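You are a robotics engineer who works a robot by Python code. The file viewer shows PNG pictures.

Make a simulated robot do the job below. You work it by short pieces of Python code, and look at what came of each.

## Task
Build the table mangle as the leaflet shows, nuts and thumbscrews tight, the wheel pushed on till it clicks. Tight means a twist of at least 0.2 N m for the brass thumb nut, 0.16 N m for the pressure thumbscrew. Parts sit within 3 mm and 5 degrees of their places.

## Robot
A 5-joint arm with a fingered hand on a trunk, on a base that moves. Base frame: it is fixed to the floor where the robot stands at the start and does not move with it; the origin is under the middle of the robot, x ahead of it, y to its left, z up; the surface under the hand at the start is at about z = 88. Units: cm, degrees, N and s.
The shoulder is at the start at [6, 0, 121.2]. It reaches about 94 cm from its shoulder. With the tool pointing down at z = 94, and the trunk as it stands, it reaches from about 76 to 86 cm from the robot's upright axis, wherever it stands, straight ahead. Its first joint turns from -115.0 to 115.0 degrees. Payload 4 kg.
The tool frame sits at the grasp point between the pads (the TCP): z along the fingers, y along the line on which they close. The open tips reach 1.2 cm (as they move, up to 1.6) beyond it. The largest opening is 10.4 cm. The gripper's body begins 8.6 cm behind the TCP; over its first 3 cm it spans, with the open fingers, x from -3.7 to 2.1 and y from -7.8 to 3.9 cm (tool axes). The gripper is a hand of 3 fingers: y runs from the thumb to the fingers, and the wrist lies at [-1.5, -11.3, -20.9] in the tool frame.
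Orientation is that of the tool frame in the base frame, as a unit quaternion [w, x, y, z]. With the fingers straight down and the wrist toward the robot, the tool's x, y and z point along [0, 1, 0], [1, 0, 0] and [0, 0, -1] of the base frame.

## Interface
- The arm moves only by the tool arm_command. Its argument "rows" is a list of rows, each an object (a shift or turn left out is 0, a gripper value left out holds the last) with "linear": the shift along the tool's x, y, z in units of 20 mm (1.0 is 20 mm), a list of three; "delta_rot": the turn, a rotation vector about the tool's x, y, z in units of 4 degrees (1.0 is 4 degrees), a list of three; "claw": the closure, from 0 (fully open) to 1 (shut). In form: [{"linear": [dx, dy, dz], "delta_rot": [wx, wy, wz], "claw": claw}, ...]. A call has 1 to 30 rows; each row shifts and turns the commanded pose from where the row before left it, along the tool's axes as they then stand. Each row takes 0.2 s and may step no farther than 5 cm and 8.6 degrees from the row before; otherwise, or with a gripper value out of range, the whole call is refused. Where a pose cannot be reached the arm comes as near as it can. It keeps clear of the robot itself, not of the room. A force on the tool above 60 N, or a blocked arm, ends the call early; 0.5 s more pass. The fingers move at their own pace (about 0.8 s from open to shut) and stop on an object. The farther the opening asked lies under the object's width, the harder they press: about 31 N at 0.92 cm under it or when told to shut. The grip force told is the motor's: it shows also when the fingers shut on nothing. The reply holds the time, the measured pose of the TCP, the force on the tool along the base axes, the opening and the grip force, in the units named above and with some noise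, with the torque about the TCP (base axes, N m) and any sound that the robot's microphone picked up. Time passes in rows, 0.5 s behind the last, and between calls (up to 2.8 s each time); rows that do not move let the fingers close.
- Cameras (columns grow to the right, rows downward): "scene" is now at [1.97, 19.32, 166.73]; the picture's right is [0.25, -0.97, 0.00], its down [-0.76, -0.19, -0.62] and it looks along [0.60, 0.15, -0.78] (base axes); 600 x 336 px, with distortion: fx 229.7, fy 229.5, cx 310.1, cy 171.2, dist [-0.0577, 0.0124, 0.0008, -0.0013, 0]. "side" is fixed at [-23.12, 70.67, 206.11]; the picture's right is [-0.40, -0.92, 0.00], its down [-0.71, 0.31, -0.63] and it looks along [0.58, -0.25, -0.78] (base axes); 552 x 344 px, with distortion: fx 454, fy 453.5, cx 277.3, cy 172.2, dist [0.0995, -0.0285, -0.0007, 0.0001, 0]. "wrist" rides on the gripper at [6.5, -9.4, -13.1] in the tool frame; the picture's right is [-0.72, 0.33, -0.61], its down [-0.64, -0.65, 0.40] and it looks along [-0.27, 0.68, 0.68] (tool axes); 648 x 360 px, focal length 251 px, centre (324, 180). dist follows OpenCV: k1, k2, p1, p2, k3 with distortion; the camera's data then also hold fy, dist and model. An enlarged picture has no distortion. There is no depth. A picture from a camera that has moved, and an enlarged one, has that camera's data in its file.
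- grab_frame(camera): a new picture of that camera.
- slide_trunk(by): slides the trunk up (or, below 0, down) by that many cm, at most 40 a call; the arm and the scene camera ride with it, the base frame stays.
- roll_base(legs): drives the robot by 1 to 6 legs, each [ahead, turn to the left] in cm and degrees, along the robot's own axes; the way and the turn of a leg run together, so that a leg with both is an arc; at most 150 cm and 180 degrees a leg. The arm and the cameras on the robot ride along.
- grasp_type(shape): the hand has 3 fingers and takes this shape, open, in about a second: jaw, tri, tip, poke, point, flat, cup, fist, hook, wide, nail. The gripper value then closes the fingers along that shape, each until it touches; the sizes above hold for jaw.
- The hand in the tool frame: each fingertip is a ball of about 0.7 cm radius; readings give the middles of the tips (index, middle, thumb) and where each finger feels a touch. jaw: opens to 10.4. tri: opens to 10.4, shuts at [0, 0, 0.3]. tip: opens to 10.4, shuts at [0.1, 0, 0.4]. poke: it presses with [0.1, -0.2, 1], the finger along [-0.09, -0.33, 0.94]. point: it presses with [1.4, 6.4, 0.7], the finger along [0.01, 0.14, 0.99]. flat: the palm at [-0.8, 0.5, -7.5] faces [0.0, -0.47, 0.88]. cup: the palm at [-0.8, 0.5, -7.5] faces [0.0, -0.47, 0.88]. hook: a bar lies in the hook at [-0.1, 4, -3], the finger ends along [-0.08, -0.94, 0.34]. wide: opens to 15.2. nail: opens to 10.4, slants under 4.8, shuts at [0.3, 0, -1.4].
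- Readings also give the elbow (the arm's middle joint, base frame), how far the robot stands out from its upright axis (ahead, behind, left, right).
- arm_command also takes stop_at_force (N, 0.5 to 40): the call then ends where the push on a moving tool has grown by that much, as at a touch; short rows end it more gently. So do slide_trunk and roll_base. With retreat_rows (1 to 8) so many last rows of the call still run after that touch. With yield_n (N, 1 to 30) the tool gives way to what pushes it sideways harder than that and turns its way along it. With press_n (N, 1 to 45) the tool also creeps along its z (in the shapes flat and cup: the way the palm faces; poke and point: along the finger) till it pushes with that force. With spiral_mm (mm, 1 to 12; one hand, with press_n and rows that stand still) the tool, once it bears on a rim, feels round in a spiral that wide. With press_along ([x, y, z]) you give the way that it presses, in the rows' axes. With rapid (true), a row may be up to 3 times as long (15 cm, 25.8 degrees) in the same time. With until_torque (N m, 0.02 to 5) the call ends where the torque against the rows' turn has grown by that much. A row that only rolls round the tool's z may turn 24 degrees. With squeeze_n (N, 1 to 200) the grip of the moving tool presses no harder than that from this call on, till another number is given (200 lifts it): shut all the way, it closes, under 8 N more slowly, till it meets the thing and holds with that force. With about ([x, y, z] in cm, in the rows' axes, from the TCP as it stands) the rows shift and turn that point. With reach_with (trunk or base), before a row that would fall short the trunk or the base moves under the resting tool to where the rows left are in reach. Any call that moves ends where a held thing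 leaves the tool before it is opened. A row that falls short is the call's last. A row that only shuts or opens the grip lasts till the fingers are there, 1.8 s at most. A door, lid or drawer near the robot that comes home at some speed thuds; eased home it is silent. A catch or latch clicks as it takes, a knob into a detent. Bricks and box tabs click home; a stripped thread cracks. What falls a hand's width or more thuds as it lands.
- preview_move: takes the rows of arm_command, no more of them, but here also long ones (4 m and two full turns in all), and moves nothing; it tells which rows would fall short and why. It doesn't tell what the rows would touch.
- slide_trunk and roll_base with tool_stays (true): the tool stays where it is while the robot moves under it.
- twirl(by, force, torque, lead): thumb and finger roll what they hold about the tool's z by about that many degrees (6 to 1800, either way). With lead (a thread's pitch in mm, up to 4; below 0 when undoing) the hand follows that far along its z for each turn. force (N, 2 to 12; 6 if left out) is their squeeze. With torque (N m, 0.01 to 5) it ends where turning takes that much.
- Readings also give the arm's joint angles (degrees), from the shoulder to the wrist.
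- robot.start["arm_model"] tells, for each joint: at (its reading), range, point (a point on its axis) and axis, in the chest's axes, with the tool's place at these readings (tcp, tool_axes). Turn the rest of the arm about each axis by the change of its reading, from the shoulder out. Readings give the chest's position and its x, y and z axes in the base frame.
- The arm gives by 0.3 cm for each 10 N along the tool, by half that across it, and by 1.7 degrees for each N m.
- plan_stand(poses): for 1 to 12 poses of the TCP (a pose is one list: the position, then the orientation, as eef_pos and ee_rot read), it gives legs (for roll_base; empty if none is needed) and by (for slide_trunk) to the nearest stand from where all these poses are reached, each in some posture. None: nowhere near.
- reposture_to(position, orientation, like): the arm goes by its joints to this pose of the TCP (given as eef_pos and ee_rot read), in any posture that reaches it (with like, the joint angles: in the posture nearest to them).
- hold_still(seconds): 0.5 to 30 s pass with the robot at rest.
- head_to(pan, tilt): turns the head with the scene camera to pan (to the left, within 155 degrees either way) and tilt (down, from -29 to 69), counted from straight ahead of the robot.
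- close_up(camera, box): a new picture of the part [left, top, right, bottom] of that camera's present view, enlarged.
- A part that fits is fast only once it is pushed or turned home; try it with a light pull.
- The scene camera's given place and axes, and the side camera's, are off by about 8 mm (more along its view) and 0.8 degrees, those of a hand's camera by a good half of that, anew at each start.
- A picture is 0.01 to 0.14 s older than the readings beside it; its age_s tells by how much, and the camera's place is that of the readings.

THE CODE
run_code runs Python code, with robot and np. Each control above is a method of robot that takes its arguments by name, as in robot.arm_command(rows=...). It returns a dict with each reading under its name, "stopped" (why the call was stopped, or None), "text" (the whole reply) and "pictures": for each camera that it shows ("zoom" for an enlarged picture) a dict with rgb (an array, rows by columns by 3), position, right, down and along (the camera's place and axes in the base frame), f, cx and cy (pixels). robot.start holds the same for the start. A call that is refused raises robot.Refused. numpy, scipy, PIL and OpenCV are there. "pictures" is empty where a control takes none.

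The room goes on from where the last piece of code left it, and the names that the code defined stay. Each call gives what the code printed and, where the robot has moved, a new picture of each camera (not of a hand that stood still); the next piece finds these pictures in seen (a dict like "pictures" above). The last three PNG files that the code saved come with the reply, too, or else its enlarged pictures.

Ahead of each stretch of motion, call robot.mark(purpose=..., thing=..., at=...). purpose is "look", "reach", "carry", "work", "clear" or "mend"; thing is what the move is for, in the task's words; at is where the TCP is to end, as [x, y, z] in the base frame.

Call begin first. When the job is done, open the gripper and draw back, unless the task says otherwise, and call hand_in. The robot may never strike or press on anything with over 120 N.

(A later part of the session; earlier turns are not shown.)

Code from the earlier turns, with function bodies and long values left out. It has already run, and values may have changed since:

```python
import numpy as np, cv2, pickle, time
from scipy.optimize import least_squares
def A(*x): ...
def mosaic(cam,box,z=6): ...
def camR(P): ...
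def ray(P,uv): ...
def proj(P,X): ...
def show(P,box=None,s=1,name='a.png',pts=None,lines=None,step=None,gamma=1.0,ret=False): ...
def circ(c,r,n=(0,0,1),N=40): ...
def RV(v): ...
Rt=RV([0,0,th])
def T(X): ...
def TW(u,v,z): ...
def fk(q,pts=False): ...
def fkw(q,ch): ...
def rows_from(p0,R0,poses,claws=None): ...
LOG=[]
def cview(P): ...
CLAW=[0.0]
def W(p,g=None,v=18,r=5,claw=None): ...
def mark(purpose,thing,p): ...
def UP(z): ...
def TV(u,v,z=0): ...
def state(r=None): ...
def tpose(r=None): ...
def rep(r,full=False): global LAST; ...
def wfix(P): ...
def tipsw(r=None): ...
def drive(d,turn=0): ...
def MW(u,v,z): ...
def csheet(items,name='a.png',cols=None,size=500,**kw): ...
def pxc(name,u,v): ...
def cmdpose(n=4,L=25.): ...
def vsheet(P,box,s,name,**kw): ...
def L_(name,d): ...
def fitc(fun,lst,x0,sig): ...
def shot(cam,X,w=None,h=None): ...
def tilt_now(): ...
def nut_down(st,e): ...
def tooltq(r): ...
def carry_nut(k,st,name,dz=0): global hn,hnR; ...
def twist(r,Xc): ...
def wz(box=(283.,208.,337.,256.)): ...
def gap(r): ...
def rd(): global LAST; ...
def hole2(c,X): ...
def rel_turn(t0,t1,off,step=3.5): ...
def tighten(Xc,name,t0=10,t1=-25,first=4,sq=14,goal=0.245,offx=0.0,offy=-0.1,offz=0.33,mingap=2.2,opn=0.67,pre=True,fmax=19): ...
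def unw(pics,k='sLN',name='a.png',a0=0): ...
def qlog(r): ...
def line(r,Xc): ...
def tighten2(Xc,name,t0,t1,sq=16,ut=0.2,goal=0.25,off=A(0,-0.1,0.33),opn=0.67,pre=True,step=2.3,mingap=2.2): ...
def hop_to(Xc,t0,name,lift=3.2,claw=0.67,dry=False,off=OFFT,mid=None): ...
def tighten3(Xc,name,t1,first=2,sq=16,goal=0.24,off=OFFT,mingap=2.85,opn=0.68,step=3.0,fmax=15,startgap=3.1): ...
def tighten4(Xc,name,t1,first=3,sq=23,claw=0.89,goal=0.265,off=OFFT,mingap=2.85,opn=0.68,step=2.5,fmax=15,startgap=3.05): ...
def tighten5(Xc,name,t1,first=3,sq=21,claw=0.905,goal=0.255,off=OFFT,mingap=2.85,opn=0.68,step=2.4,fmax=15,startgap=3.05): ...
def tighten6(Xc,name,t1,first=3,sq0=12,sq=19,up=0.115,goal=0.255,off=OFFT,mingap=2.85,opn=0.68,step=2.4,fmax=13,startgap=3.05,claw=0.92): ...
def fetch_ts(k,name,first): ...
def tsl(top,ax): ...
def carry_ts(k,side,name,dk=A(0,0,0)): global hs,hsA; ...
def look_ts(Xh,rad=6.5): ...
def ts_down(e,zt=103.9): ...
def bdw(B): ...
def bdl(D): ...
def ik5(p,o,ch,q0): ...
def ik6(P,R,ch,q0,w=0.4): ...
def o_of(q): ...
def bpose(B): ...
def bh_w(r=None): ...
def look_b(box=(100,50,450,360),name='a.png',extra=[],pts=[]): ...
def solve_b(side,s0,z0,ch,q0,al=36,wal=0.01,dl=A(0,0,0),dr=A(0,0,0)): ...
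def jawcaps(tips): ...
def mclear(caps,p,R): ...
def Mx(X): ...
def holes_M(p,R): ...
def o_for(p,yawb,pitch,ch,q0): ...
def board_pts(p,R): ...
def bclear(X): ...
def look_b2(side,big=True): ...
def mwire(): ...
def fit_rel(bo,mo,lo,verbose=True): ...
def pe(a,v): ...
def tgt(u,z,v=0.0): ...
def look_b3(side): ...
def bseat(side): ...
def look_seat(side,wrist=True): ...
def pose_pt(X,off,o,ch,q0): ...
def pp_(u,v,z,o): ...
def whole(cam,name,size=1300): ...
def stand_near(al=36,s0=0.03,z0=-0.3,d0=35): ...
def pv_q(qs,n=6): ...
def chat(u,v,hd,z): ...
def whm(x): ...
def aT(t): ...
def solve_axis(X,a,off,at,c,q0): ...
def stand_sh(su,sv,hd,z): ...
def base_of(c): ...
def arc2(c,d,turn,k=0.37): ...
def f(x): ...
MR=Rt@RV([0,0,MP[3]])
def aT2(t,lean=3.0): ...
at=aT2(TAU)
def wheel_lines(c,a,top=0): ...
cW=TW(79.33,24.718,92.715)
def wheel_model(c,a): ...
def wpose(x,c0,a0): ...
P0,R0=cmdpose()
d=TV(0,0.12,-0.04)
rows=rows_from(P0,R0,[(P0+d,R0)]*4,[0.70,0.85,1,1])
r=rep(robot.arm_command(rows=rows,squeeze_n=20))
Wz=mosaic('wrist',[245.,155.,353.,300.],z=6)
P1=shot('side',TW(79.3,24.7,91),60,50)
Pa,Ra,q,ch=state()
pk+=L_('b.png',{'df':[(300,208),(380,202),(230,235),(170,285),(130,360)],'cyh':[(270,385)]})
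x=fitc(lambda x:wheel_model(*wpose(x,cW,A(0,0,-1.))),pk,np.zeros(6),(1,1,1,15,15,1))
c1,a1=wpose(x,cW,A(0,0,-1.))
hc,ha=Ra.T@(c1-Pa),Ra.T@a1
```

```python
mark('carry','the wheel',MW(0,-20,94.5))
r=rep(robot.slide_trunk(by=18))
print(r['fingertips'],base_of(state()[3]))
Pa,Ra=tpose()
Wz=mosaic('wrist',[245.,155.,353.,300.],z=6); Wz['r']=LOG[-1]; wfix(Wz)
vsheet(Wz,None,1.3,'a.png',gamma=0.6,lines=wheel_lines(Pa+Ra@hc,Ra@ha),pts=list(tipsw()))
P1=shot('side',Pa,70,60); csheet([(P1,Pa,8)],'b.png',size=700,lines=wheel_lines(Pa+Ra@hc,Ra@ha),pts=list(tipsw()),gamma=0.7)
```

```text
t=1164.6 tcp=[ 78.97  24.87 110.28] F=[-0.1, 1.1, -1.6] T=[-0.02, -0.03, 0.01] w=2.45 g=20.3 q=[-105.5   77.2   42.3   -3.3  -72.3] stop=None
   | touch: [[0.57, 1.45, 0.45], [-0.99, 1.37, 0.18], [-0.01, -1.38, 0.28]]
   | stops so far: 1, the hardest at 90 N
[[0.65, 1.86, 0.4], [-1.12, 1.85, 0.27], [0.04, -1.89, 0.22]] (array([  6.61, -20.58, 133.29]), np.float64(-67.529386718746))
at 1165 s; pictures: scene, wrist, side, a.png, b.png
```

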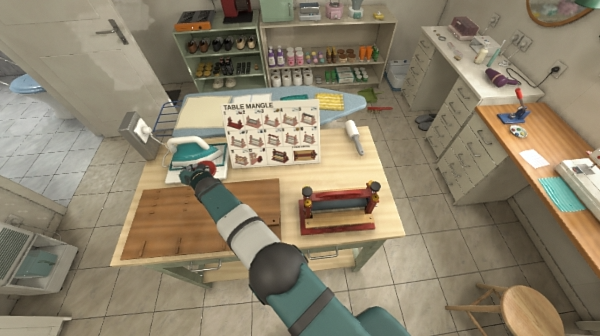

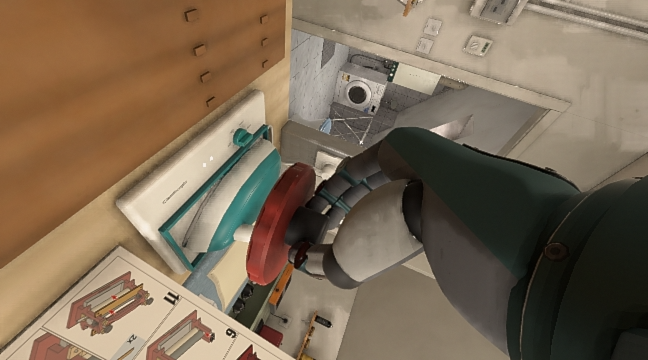

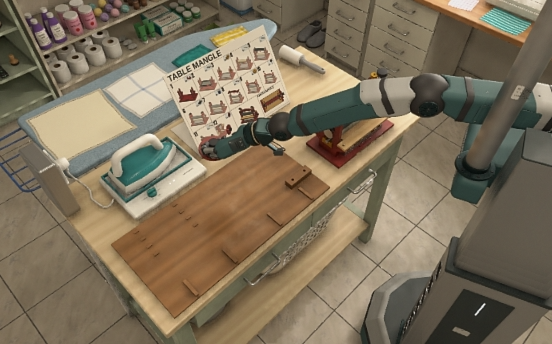

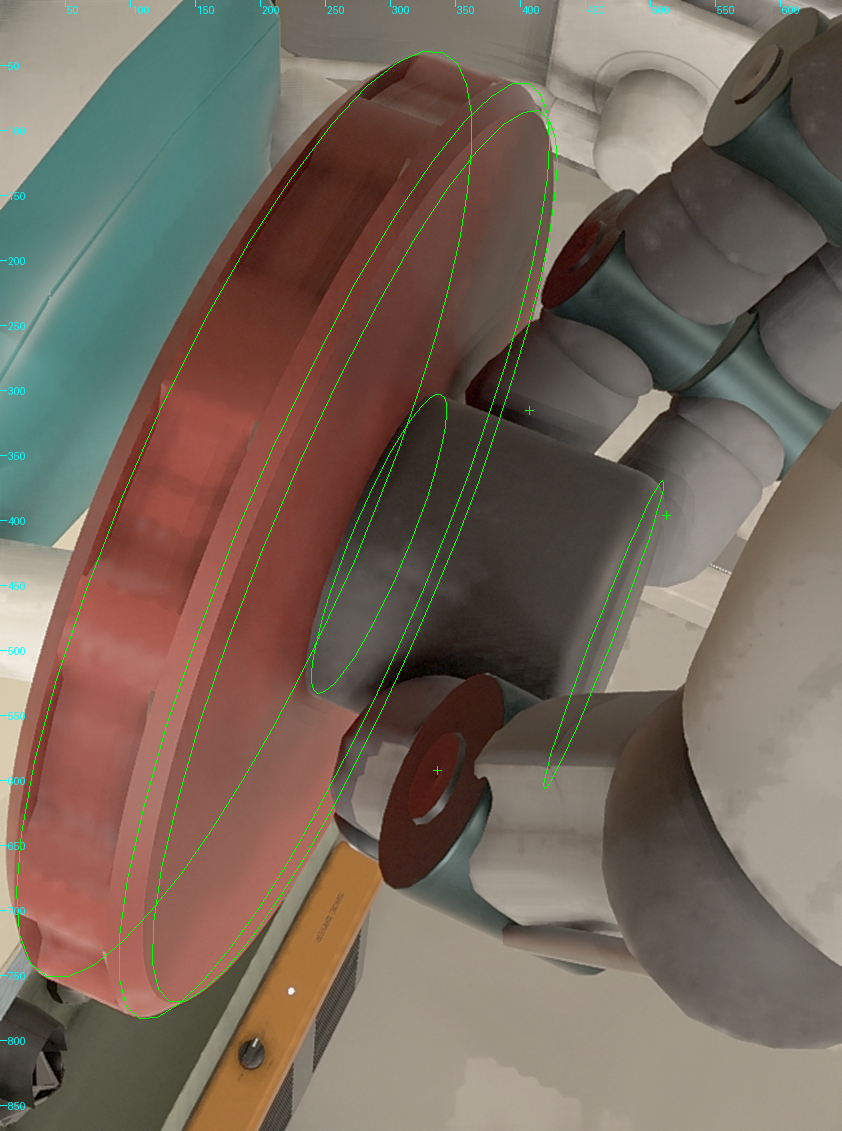

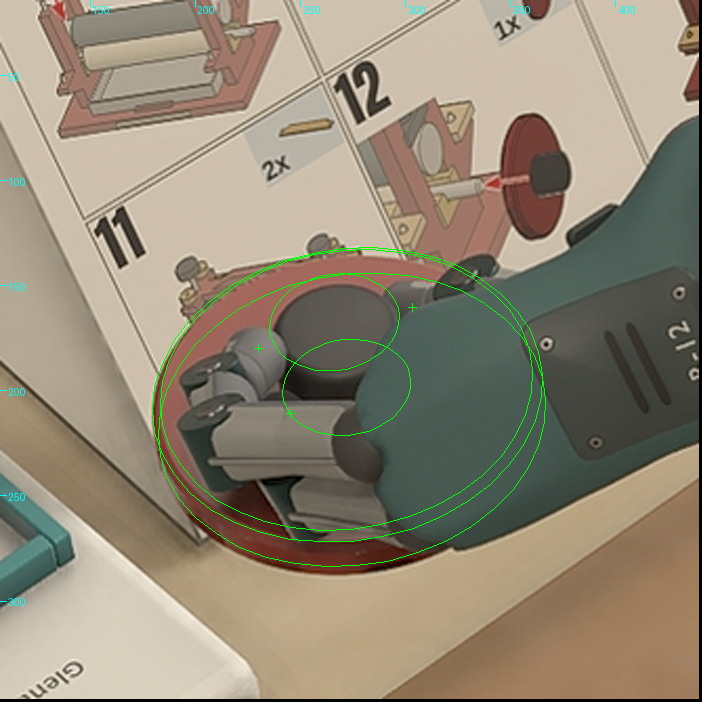

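```python
def fit_wheel(pk,hc0,ha0):
    Pa,Ra=tpose(); c0,a0=Pa+Ra@hc0,Ra@ha0
    def fn(x):
        c=c0+Ra@x[:3]; a=Ra@RV(x[3:6])@ha0; L=x[6]
        D={'cyh':(c,1.477,a),'hb':(c+a*2.25,1.477,a),'df':(c+a*2.25,x[7],a),'rt':(c+a*2.42,x[8],a),'rb':(c+a*L,x[8],a),'bf':(c+a*(L+0.17),x[7],a)}; return D
    x=fitc(fn,pk,A(0,0,0,0,0,0,3.3,4.29,4.497),(.6,.6,.6,10,10,10,0.1,0.03,0.02))
    return hc0+x[:3],RV(x[3:6])@ha0
pk=L_('a.png',{'cyh':[(480,411),(560,443),(635,474),(330,705),(355,714)],'hb':[(438,395),(375,460),(325,580),(308,692)],'df':[(515,110),(460,155),(382,280),(250,530),(175,740),(140,950),(165,1005),(290,890),(556,170)],'rt':[(505,80),(405,170),(305,320),(255,425),(185,605),(150,705),(106,960),(140,1016)],'rb':[(425,52),(360,98),(310,150),(163,385),(87,575),(62,675),(22,930)],'bf':[(290,130),(210,260),(130,400),(60,575),(15,760),(6,850)]})
pk+=L_('b.png',{'df':[(330,257),(230,285),(185,335)],'rb':[(260,560),(330,574),(400,566)]})
hc,ha=fit_wheel(pk,hc,ha); print(hc.round(2),ha.round(3),np.degrees(np.arctan2(ha[0],ha[2])))
vsheet(Wz,None,1.,'c.png',gamma=0.6,lines=wheel_lines(Pa+Ra@hc,Ra@ha))
ch=state()[3]
for d,turn in [(44,-6.5),(46,-6.5),(48,-6.5),(46,-9),(48,-9),(44,-9),(46,-11)]:
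    c=arc2(ch,d,turn); q1,e=solve_axis(MW(0,-18.2,94.5),MR@A(0,1,0),hc,ha,c,A(-103,70,120,-80,60)); q2,e2=solve_axis(MW(0,-22,94.5),MR@A(0,1,0),hc,ha,c,q1)
    p,R=fkw(q1,c); J=[T(c[0]+c[1]@pp) for pp in fk(q1,True)]
    print((d,turn),base_of(c)[0][:2],q1.round(0),q2.round(0),round(e,2),round(e2,2),'wr',J[3].round(0),'cam',T(p+R@A(6.5,-9.4,-13.1)).round(0),pv_q([q1,q2],3)[:90])
```

```text
fit [ 0.08 -0.07 -0.05 -0.33 -1.33  0.59  3.23  4.3   4.48] res [0.1 0.5 1.2 1.2 0.8 0.  0.6 0.1 0.5 0.9 1.5 4.4 1.1 0.5 0.6 0.  0.5 0.4 0.9 0.4 2.6 1.8 0.3 0.8 0.3 0.7 0.5 2.7 2.  0.7 2.1 4.8 1.9 5.  1.1 2.8 2.2
 0.4 0.1 2.4 0.9 0.8 3.  3.5 3.2]
[-0.72  0.   -0.13] [0.837 0.028 0.546] 56.89665518136763
(44, -6.5) [ 21.12 -62.09] [-102.   72.  122.  -83.   31.] [ -99.   89.  113. -116.   18.] 0.0 0.43 wr [ 48. -54. 105.] cam [ 51. -43. 104.] every row is in reach
(46, -6.5) [ 21.78 -63.98] [-104.   67.  123.  -71.   36.] [-101.   78.  121.  -98.   26.] 0.0 0.0 wr [ 50. -54. 108.] cam [ 52. -43. 106.] every row is in reach
(48, -6.5) [ 22.44 -65.87] [-106.   64.  122.  -62.   40.] [-103.   70.  124.  -81.   33.] 0.0 0.0 wr [ 51. -54. 109.] cam [ 54. -43. 107.] every row is in reach
(46, -9) [ 20.84 -64.28] [-106.   67.  121.  -71.   35.] [-103.   79.  119.  -98.   25.] 0.0 0.0 wr [ 50. -54. 107.] cam [ 52. -43. 106.] every row is in reach
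(48, -9) [ 21.46 -66.18] [-108.   64.  120.  -61.   39.] [-105.   71.  122.  -81.   32.] 0.0 0.0 wr [ 51. -54. 109.] cam [ 53. -43. 107.] every row is in reach
(44, -9) [ 20.22 -62.38] [-104.   72.  120.  -83.   30.] [-101.   88.  112. -114.   18.] 0.0 0.5 wr [ 48. -54. 105.] cam [ 50. -43. 103.] every row is in reach
(46, -11) [ 20.08 -64.49] [-108.   68.  119.  -70.   35.] [-105.   80.  117.  -99.   24.] 0.0 0.0 wr [ 49. -54. 107.] cam [ 52. -43. 106.] every row is in reach
at 1165 s; pictures: scene, wrist, side, c.png
```

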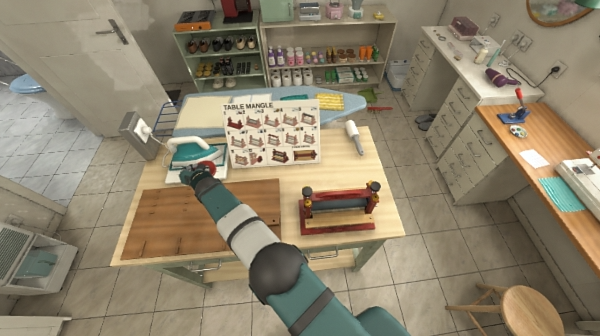

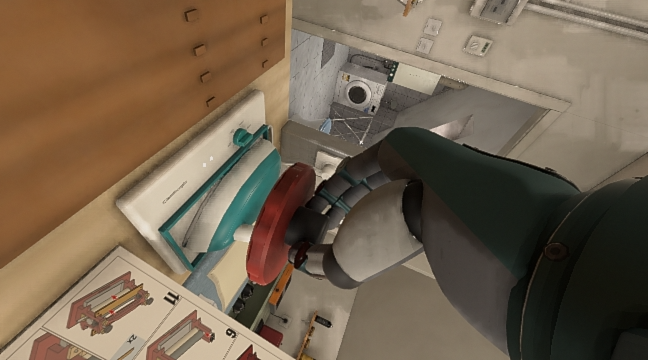

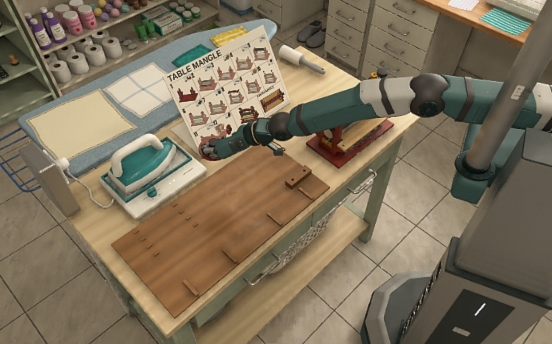

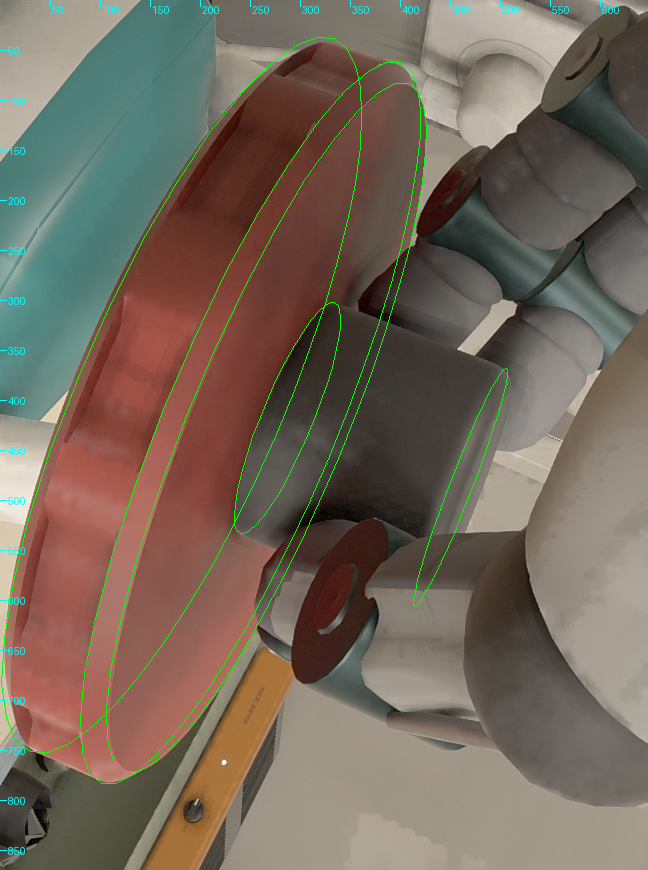

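```python
print([l for l in LAST['text'].split('\n') if l.startswith('stands out')])
cP=arc2(ch,47.5,-6.5); qI,e=solve_axis(MW(0,-22.5,94.5),MR@A(0,1,0),hc,ha,cP,A(-103,70,120,-80,40)); print(qI,o_of(qI))
pI=fkw(qI,cP)[0]
qC,e=ik5(pI+TV(2,-1,25),(100,33),cP,qI); print(qC,e,T(fkw(qC,ch)[0]))
for t in np.linspace(0,1,8):
    c=arc2(ch,47.5*t,-6.5*t); p,R=fkw(qC,c); L=np.vstack(wheel_lines(p+R@hc,R@ha)); print(T(p),L[:,2].min().round(1),T(p+R@A(6.5,-9.4,-13.1)))
wps=[W(TW(72,20,115),(112,-45),v=22,r=8),W(fkw(qC,ch)[0],o_of(qC),v=22)]
rows,Q,c=plan5(wps); print(len(rows),robot.preview_move(rows=rows[:30])['text'].split('\n')[0])
Ps=mosaic('scene',[330,150,600,336],z=4)
B=base_of(cP)[0]
show(cview(Ps),name='a.png',gamma=0.7,lines=[circ(TW(B[0],B[1],0),32.6),circ(TW(B[0],B[1],30),32.6)],pts=[TW(27,-103,0),TW(-1,-115,0),TW(37,-131,0),TW(57.2,-47.6,0)])
```

```text
['stands out: [28.6, 28.6, 87.2, 32.6]']
[-101.795   73.267  123.731  -88.268   30.021] [108.73   30.021]
[-99.563  29.596 145.551 -75.148  33.   ] 2.0326272199948643e-11 [ 49.2    2.85 119.73]
[ 49.2    2.85 119.73] 115.3 [ 33.53  -0.77 126.34]
[ 52.12  -4.13 119.73] 115.3 [ 36.39  -7.5  126.34]
[ 54.93 -11.16 119.74] 115.3 [ 39.15 -14.27 126.34]
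[ 57.62 -18.24 119.74] 115.3 [ 41.79 -21.09 126.34]
[ 60.2  -25.35 119.74] 115.3 [ 44.33 -27.95 126.34]
[ 62.67 -32.51 119.74] 115.3 [ 46.75 -34.85 126.34]
[ 65.01 -39.71 119.74] 115.3 [ 49.07 -41.78 126.34]
[ 67.24 -46.94 119.74] 115.3 [ 51.26 -48.76 126.34]
19 every row is in reach
at 1165 s; pictures: scene, wrist, side, a.png
```

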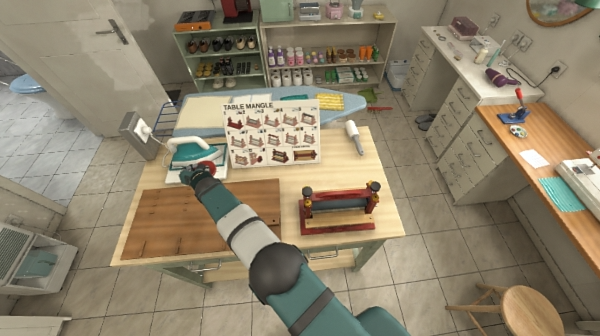

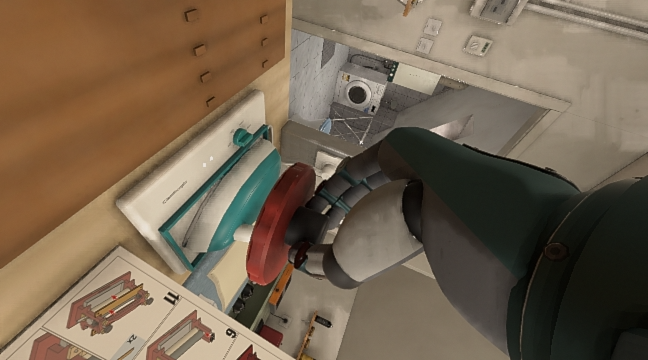

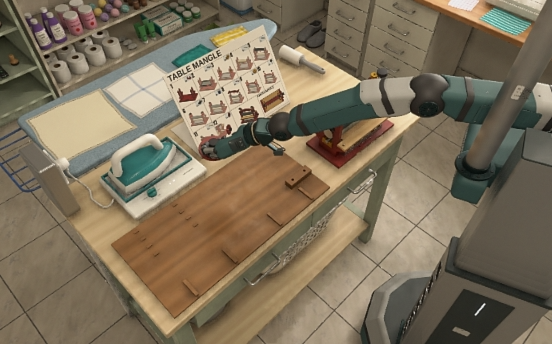

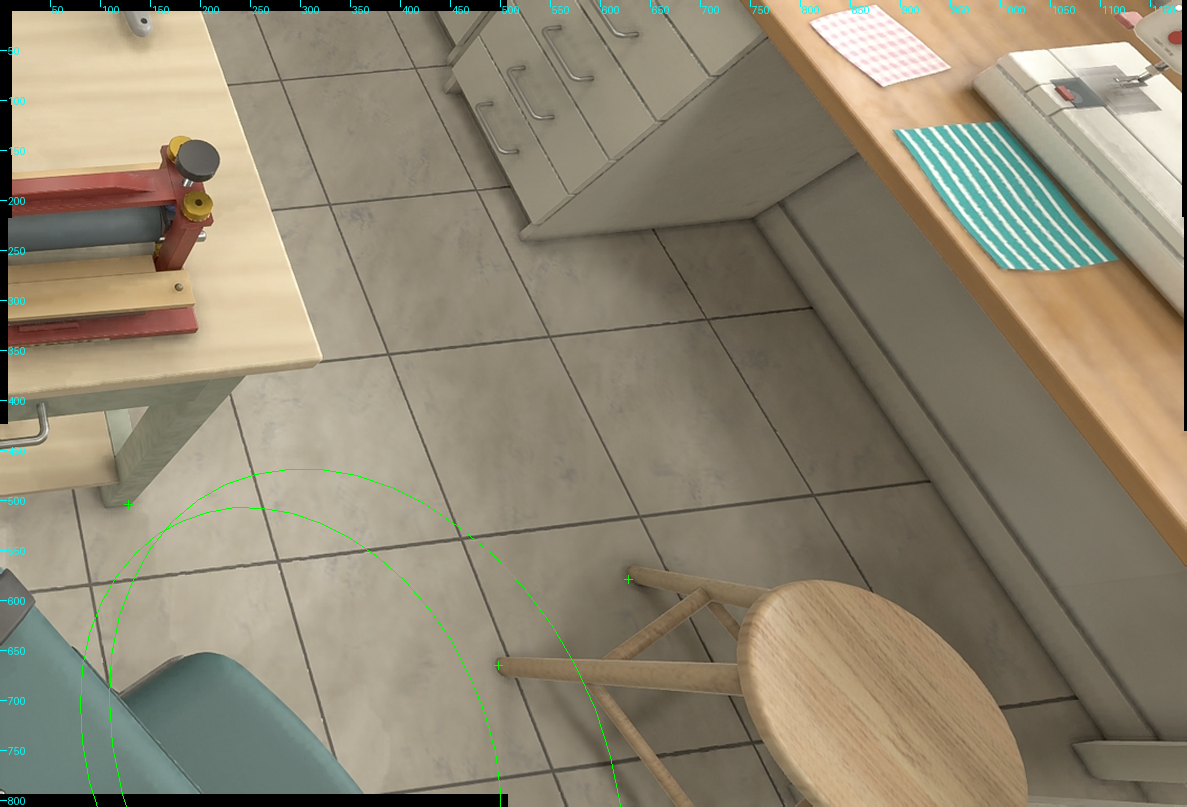

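```python
qC,e=ik5(pI+TV(4,0,24.5),(102,33),cP,qI); print(qC,e,T(fkw(qC,ch)[0]))
wps=[W(TW(72,20,115),(112,-45),v=22,r=8),W(fkw(qC,ch)[0],o_of(qC),v=22)]
r=go5(wps); print(r['fingertips'])
Pa,Ra=tpose()
Wz=mosaic('wrist',[245.,155.,353.,300.],z=6); Wz['r']=LOG[-1]; wfix(Wz)
vsheet(Wz,None,1.3,'a.png',gamma=0.6,lines=wheel_lines(Pa+Ra@hc,Ra@ha),pts=list(tipsw()))
P1=shot('side',Pa,70,60); P2=shot('scene',Pa,70,60); csheet([(P1,Pa+Ra@(hc+2.5*ha),7),(P2,Pa+Ra@(hc+2.5*ha),7)],'b.png',size=700,gamma=0.7)
```

```text
[-99.607  30.165 141.367 -69.532  33.   ] 1.0063573693799582e-11 [ 51.07   4.07 119.23]
t=1168.6 tcp=[ 51.16   4.   119.46] F=[0.9, 0.2, -0.8] T=[0.0, -0.03, 0.0] w=2.4 g=19.9 q=[-99.5  29.7 141.4 -69.1  32.7] stop=None
   | touch: [[0.52, 1.53, 0.51], [-1.04, 1.4, 0.22], [-0.02, -1.49, 0.36]]
   | stops so far: 1, the hardest at 90 N
   err [ 0.09 -0.06  0.23] yaw 1.33 g [-0.528 -0.532  0.661]
[[0.65, 1.86, 0.4], [-1.12, 1.85, 0.27], [0.03, -1.92, 0.11]]
at 1169 s; pictures: scene, wrist, side, a.png, b.png
```

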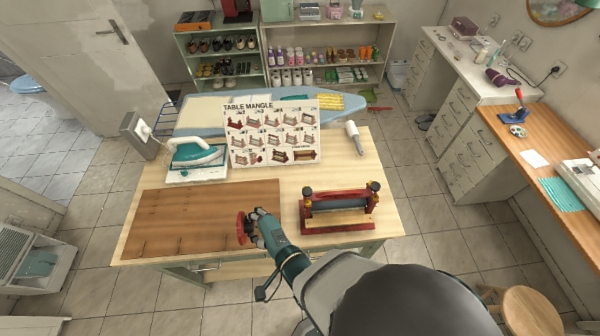

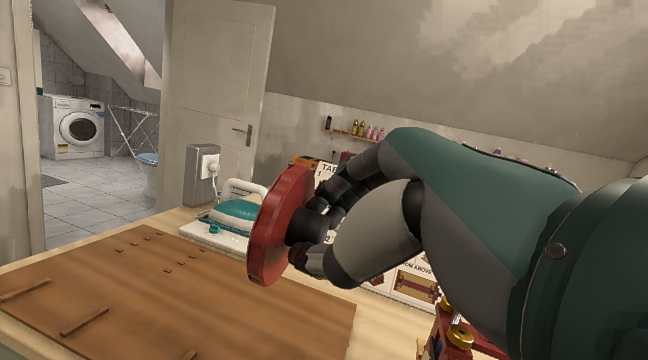

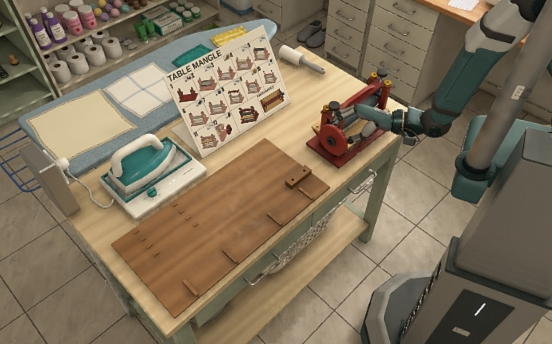

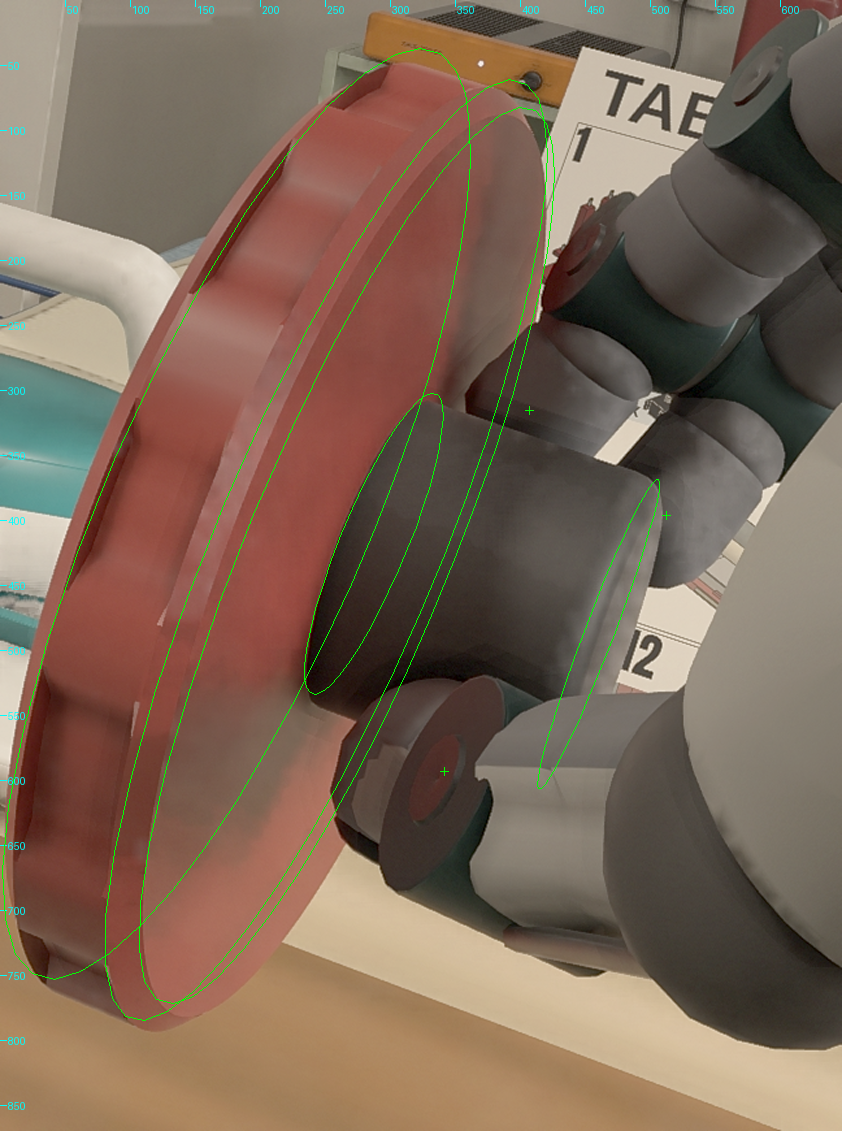

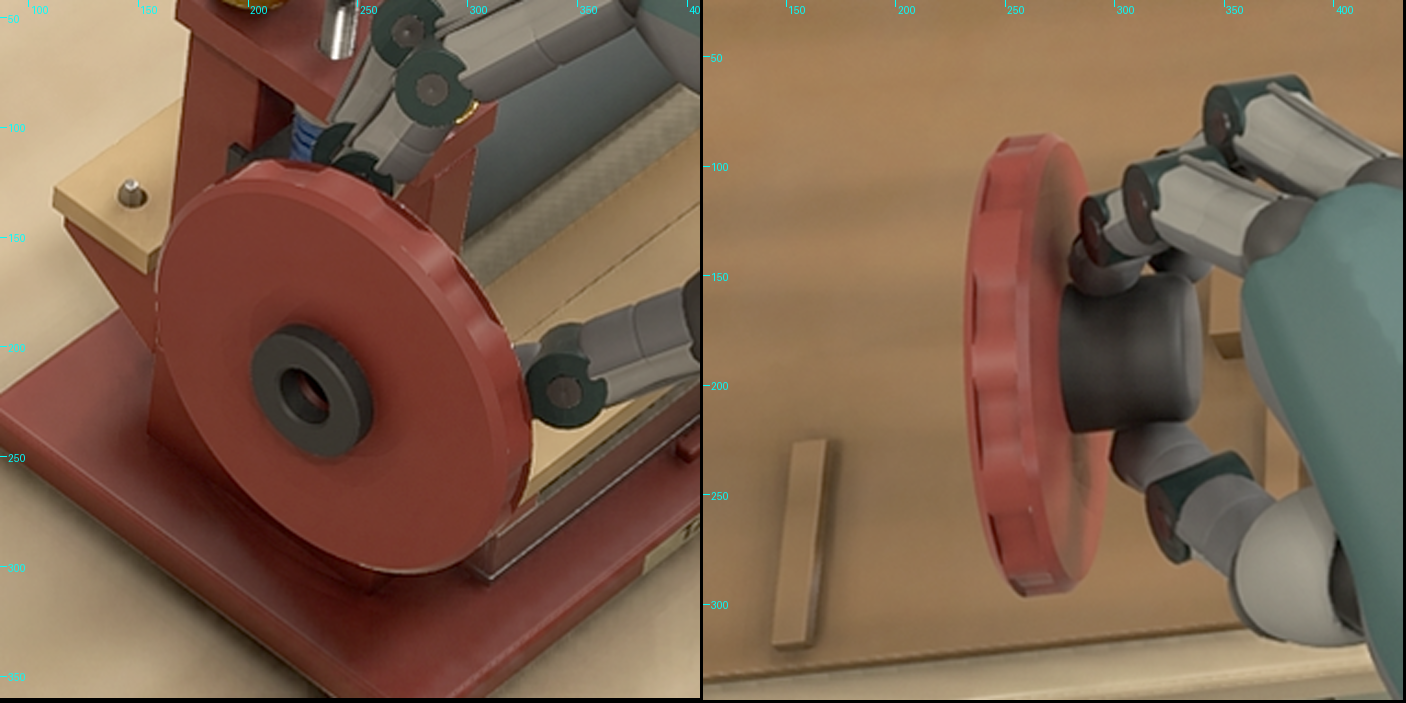

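```python
WP=dict(rh=1.477,hb=2.25,rt=2.42,rb=3.25,bf=3.42,rf=4.3,R=4.49,be=3.95,rbo=1.47,rbore=0.62)
def wmodel(c,a,w):
    return {'cyh':(c,w['rh'],a),'he':(c+a*0.2,w['rh'],a),'hb':(c+a*w['hb'],w['rh'],a),'df':(c+a*w['hb'],w['rf'],a),'rt':(c+a*w['rt'],w['R'],a),'rb':(c+a*w['rb'],w['R'],a),'bf':(c+a*w['bf'],w['rf'],a),'bb':(c+a*w['bf'],w['rbo'],a),'be':(c+a*w['be'],w['rbo'],a),'bore':(c+a*w['be'],w['rbore'],a)}
def wlines(c,a,keys=('he','hb','df','rt','rb','bf','be','bore')): D=wmodel(c,a,WP); return [circ(*D[k]) for k in keys]
def fit_wheel2(pk,hc0,ha0,free=(),sig={},camsig={'side':0.3,'scene':0.3},verbose=True):
    Pa,Ra=tpose(); ob=[(k,)+pxc(s,u,v) for s,k,u,v in pk]; cams=['side','scene']
    def un(x):
        w=dict(WP); 
        for i,k in enumerate(free): w[k]=WP[k]+x[12+i]
        return hc0+x[:3],RV(x[3:6])@ha0,w
    def f(x):
        h,a,w=un(x); r=[]
        for k,P,uv in ob:
            off=x[6+3*cams.index(P['cam']):9+3*cams.index(P['cam'])] if P['cam'] in cams else 0
            c,rad,n=wmodel(Pa+Ra@h+off,Ra@a,w)[k]; sg=(0.02 if P['cam']=='wrist' else 0.04); sc=((c-P['position'])@camR(P)[:,2])/P['f']/sg
            if k.startswith('cy'):
                o,d=ray(P,uv); m=np.cross(d,n); m/=np.linalg.norm(m); r+=[(abs((c-o)@m)-rad)/sg,0]; continue
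            Q=proj(P,circ(c,rad,n,120)); a_=Q[:-1]; d=Q[1:]-a_; t=np.clip(((uv-a_)*d).sum(1)/np.maximum((d*d).sum(1),1e-9),0,1)
            e=a_+d*t[:,None]-uv; i=np.argmin((e*e).sum(1)); r+=list(e[i]*sc)
        return np.r_[r,x[:3]/0.6,x[3:6]/10,x[6:9]/camsig['side'],x[9:12]/camsig['scene'],[x[12+i]/sig.get(k,0.1) for i,k in enumerate(free)]]
    s=least_squares(f,np.zeros(12+len(free)),loss='soft_l1',f_scale=2.); h,a,w=un(s.x)
    if verbose: print('x',s.x.round(2),'\nres',np.linalg.norm(s.fun[:2*len(ob)].reshape(-1,2),axis=1).round(1)); print(h.round(2),a.round(3),{k:round(float(v),2) for k,v in w.items()})
    return h,a,w,s.x
pk=L_('a.png',{'cyh':[(480,413),(560,443),(630,471),(330,710),(352,718)],'hb':[(430,399),(372,460),(322,580),(305,695)],'df':[(510,113),(450,155),(375,280),(250,530),(172,750),(142,950),(175,1016),(290,915),(545,190)],'rt':[(490,87),(385,167),(282,325),(235,420),(160,625),(137,703),(105,965),(150,1031)],'rb':[(392,64),(332,108),(290,143),(193,293),(138,398),(65,592),(45,668),(18,866),(45,983)],'bf':[(290,128),(200,255),(120,400),(52,575),(10,760),(5,860)]})
pk+=L_('b.png',{'bf':[(250,193),(185,225),(159,290),(180,400),(250,500),(330,555),(410,570),(475,530),(492,470),(470,370),(400,260),(330,210)],'be':[(252,370),(262,345),(290,335),(330,355),(358,400),(352,440),(325,456),(290,442),(262,410)],'bore':[(280,385),(287,371),(300,368),(320,385),(330,407),(318,423),(298,417),(285,402)],'bb':[(300,324),(340,338),(365,370),(373,405)],'rt':[(275,159),(330,170),(532,440)]})
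pk+=L_('b.png',{'cyh':[(1150,274),(1175,274),(1100,431),(1160,423)],'hb':[(1064,286),(1059,350),(1070,430)],'bf':[(963,350),(968,240),(972,480),(985,560)],'df':[(1031,350),(1035,240),(1040,480),(1055,560),(1088,200),(1107,470),(1095,560)],'rt':[(1045,134),(1060,594),(1018,350)],'he':[(1198,350)]})
h,a,w,xx=fit_wheel2(pk,hc,ha,free=('rb','bf','be','rbo','rbore','rt','rf'),sig={'be':0.4,'rf':0.03})
```

```text
x [-0.04  0.01  0.03  0.33 -1.97 -0.42 -0.08 -0.09 -0.19 -0.27 -0.26  0.29  0.01  0.06  0.05 -0.1   0.01  0.09 -0.02] 
res [2.3 1.5 0.1 0.7 0.4 0.9 2.  1.8 2.2 0.9 1.5 7.2 4.3 0.6 1.5 1.5 1.4 1.3 1.2 0.7 1.3 1.8 0.2 0.1 1.5 1.8 0.3 1.9 1.5 0.5 1.5 0.6 0.3 2.7 1.3 1.  1.
 0.4 0.4 0.6 1.1 0.1 2.  1.4 0.1 0.5 0.5 0.7 0.  0.7 1.5 1.4 1.4 0.3 0.9 0.5 1.3 0.9 1.7 0.  0.6 0.7 0.3 0.3 0.5 0.7 0.  0.2 0.3 0.3 0.5 1.  0.2 1.4
 0.7 0.8 0.4 0.5 0.8 0.7 1.4 0.4 0.4 0.3 0.2 0.3 0.6 2.7 0.5 0.6 1.3 2.6 0.4 0.9 0.9 0.4 0.2 1.2 5.8]
[-0.76  0.02 -0.1 ] [0.818 0.018 0.575] {'rh': 1.48, 'hb': 2.25, 'rt': 2.51, 'rb': 3.26, 'bf': 3.48, 'rf': 4.28, 'R': 4.49, 'be': 4.0, 'rbo': 1.37, 'rbore': 0.63}
at 1169 s; pictures: none, as the robot has not moved
```

```python
WP.update(w); hc,ha=h,a; ch=state()[3]
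def rot_ha(dt): return RV([0,dt,0])@ha
for d,turn in [(46,-6.5),(47.5,-6.5),(49,-6.5),(47.5,-5)]:
  for dt in (-4,0,3):
    c=arc2(ch,d,turn); a_=rot_ha(dt); q1,e=solve_axis(MW(0,-17.3,94.5),MR@A(0,1,0),hc,a_,c,A(-103,70,120,-80,40)); q2,e2=solve_axis(MW(0,-22,94.5),MR@A(0,1,0),hc,a_,c,q1)
    p,R=fkw(q1,c); J=[T(c[0]+c[1]@pp) for pp in fk(q1,True)]
    print((d,turn,dt),base_of(c)[0][:2],q1.round(0),q2.round(0),round(e,2),round(e2,2),'wr',J[3].round(0),'cam',T(p+R@A(6.5,-9.4,-13.1)).round(0),'y',(MR.T@R[:,1]).round(2),pv_q([q1,q2],3)[:60])
```

```text
(46, -6.5, -4) [ 21.78 -63.98] [-105.   77.  118.  -92.   33.] [-101.   89.  113. -115.   23.] 0.0 1.06 wr [ 48. -55. 102.] cam [ 50. -44. 102.] y [0.86 0.02 0.51] every row is in reach
(46, -6.5, 0) [ 21.78 -63.98] [-105.   68.  122.  -73.   38.] [-101.   89.  113. -115.   20.] 0.0 0.05 wr [ 50. -54. 107.] cam [ 52. -43. 106.] y [0.95 0.02 0.3 ] every row is in reach
(46, -6.5, 3) [ 21.78 -63.98] [-105.   63.  122.  -61.   39.] [-101.   73.  124.  -88.   29.] 0.0 0.0 wr [ 51. -53. 109.] cam [ 54. -42. 107.] y [0.98 0.02 0.18] every row is in reach
(47.5, -6.5, -4) [ 22.27 -65.39] [-107.   72.  120.  -81.   38.] [-103.   89.  112. -114.   23.] 0.0 0.49 wr [ 49. -55. 105.] cam [ 51. -44. 105.] y [0.93 0.02 0.38] every row is in reach
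(47.5, -6.5, 0) [ 22.27 -65.39] [-106.   65.  121.  -66.   41.] [-102.   76.  122.  -93.   30.] 0.0 0.0 wr [ 51. -54. 108.] cam [ 53. -43. 107.] y [0.98 0.02 0.21] every row is in reach
(47.5, -6.5, 3) [ 22.27 -65.39] [-106.   62.  121.  -56.   41.] [-102.   68.  125.  -77.   33.] 0.0 0.0 wr [ 52. -53. 110.] cam [ 54. -42. 108.] y [0.99 0.02 0.11] every row is in reach
(49, -6.5, -4) [ 22.77 -66.81] [-108.   69.  120.  -73.   42.] [-104.   84.  116. -107.   27.] 0.0 0.0 wr [ 50. -55. 107.] cam [ 52. -44. 106.] y [0.96 0.02 0.27] every row is in reach
(49, -6.5, 0) [ 22.77 -66.81] [-108.   64.  121.  -60.   43.] [-104.   71.  124.  -82.   35.] 0.0 0.0 wr [ 52. -54. 109.] cam [ 54. -43. 108.] y [0.99 0.02 0.14] every row is in reach
(49, -6.5, 3) [ 22.77 -66.81] [-108.   61.  120.  -50.   44.] [-104.   65.  125.  -69.   37.] 0.0 0.0 wr [ 53. -53. 111.] cam [ 55. -42. 109.] y [1.   0.02 0.05] every row is in reach
(47.5, -5, -4) [ 22.85 -65.2 ] [-105.   71.  121.  -81.   39.] [-102.   89.  113. -116.   23.] 0.0 0.43 wr [ 49. -55. 105.] cam [ 51. -44. 105.] y [0.93 0.02 0.36] every row is in reach
(47.5, -5, 0) [ 22.85 -65.2 ] [-105.   65.  123.  -66.   41.] [-101.   76.  123.  -93.   31.] 0.0 0.0 wr [ 51. -54. 109.] cam [ 53. -43. 107.] y [0.98 0.02 0.2 ] every row is in reach
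(47.5, -5, 3) [ 22.85 -65.2 ] [-105.   62.  122.  -56.   42.] [-101.   68.  126.  -78.   34.] 0.0 0.0 wr [ 52. -53. 111.] cam [ 55. -42. 108.] y [0.99 0.02 0.1 ] every row is in reach
at 1169 s; pictures: scene, wrist, side
```

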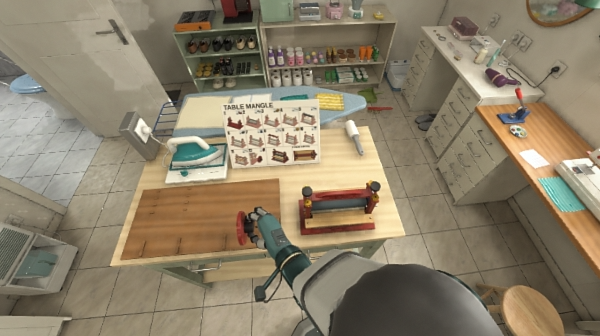

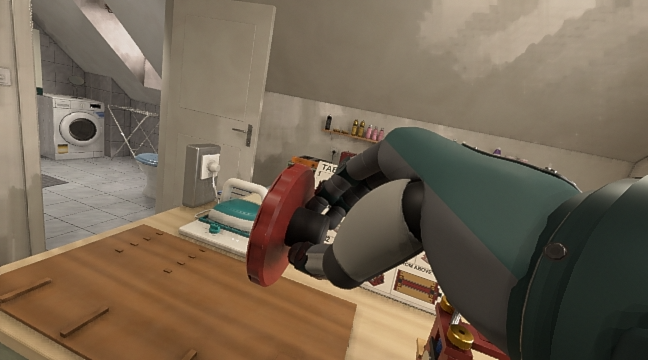

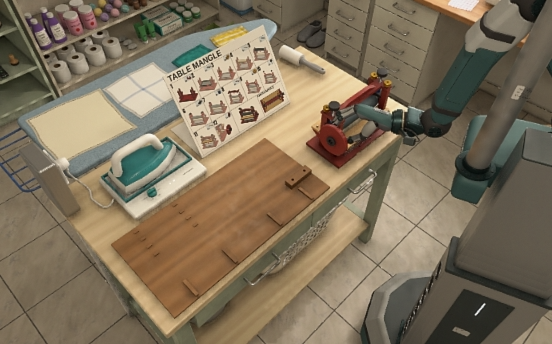

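```python
r=drive(49,-5)
ch=state()[3]; d=ch[1].T@(MW(0,-17,95)-(ch[0]+UP(45.5))); print(np.degrees(np.arctan2(d[1],d[0])),np.degrees(np.arctan2(-d[2],np.hypot(d[0],d[1]))))
r=rep(robot.head_to(pan=105,tilt=58))
```

```text
t=1171.3 tcp=[ 69.79 -45.83 119.27] F=[0.7, 0.3, -1.2] T=[-0.03, -0.01, 0.0] w=2.49 g=19.6 q=[-99.6  29.7 141.4 -69.1  32.7] stop=None
   | touch: [[0.49, 1.5, 0.34], [-1.04, 1.39, 0.1], [-0.05, -1.42, 0.28]]
   | stops so far: 1, the hardest at 90 N
   base [ 23.32 -66.55 133.09] -72.5
103.46387050120511 59.51366030345707
t=1172.8 tcp=[ 69.84 -45.93 119.26] F=[-0.4, 0.6, -1.4] T=[-0.04, 0.0, 0.0] w=2.49 g=20.2 q=[-99.5  29.7 141.4 -69.1  32.7] stop=None
   | touch: [[0.45, 1.46, 0.43], [-0.97, 1.36, 0.12], [-0.05, -1.35, 0.31]]
   | stops so far: 1, the hardest at 90 N
at 1173 s; pictures: scene, wrist, side
```

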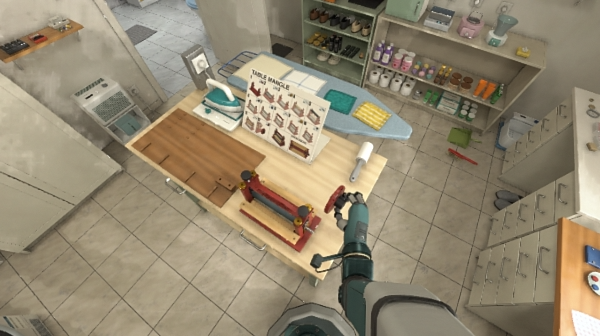

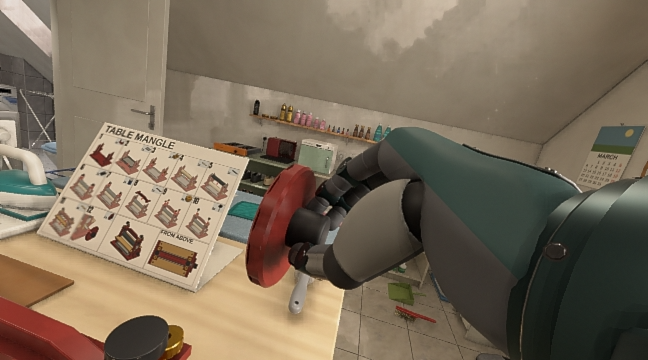

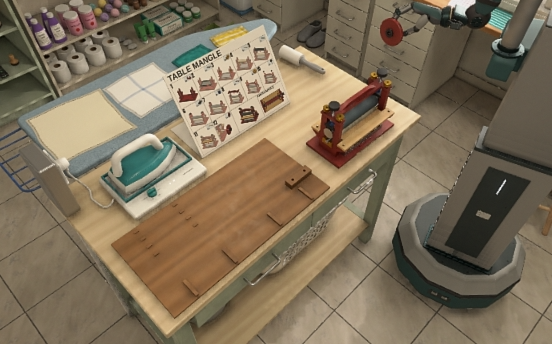

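```python
Pa,Ra=tpose()
S1=shot('scene',MW(0,-12,97),70,70)
def shaftlines(end=-16.1): return [circ(MW(0,v,94.5),0.55,MR[:,1]) for v in (end,-13.2)]
csheet([(S1,MW(0,-12,97),11)],'c.png',size=1200,gamma=0.65,lines=mwire()+shaftlines()+[circ(MW(0,-11.8,110.15),1.8)])
Wz=mosaic('wrist',[240.,155.,348.,300.],z=6); Wz['r']=LOG[-1]; wfix(Wz)
vsheet(Wz,None,1.3,'a.png',gamma=0.6)
P1=shot('side',Pa,70,60); P2=shot('scene',Pa,70,60); csheet([(P1,Pa+Ra@(hc+2.5*ha),6),(P2,Pa+Ra@(hc+2.5*ha),6)],'b.png',size=700,gamma=0.7)
```

```text
at 1173 s; pictures: c.png, a.png, b.png
```

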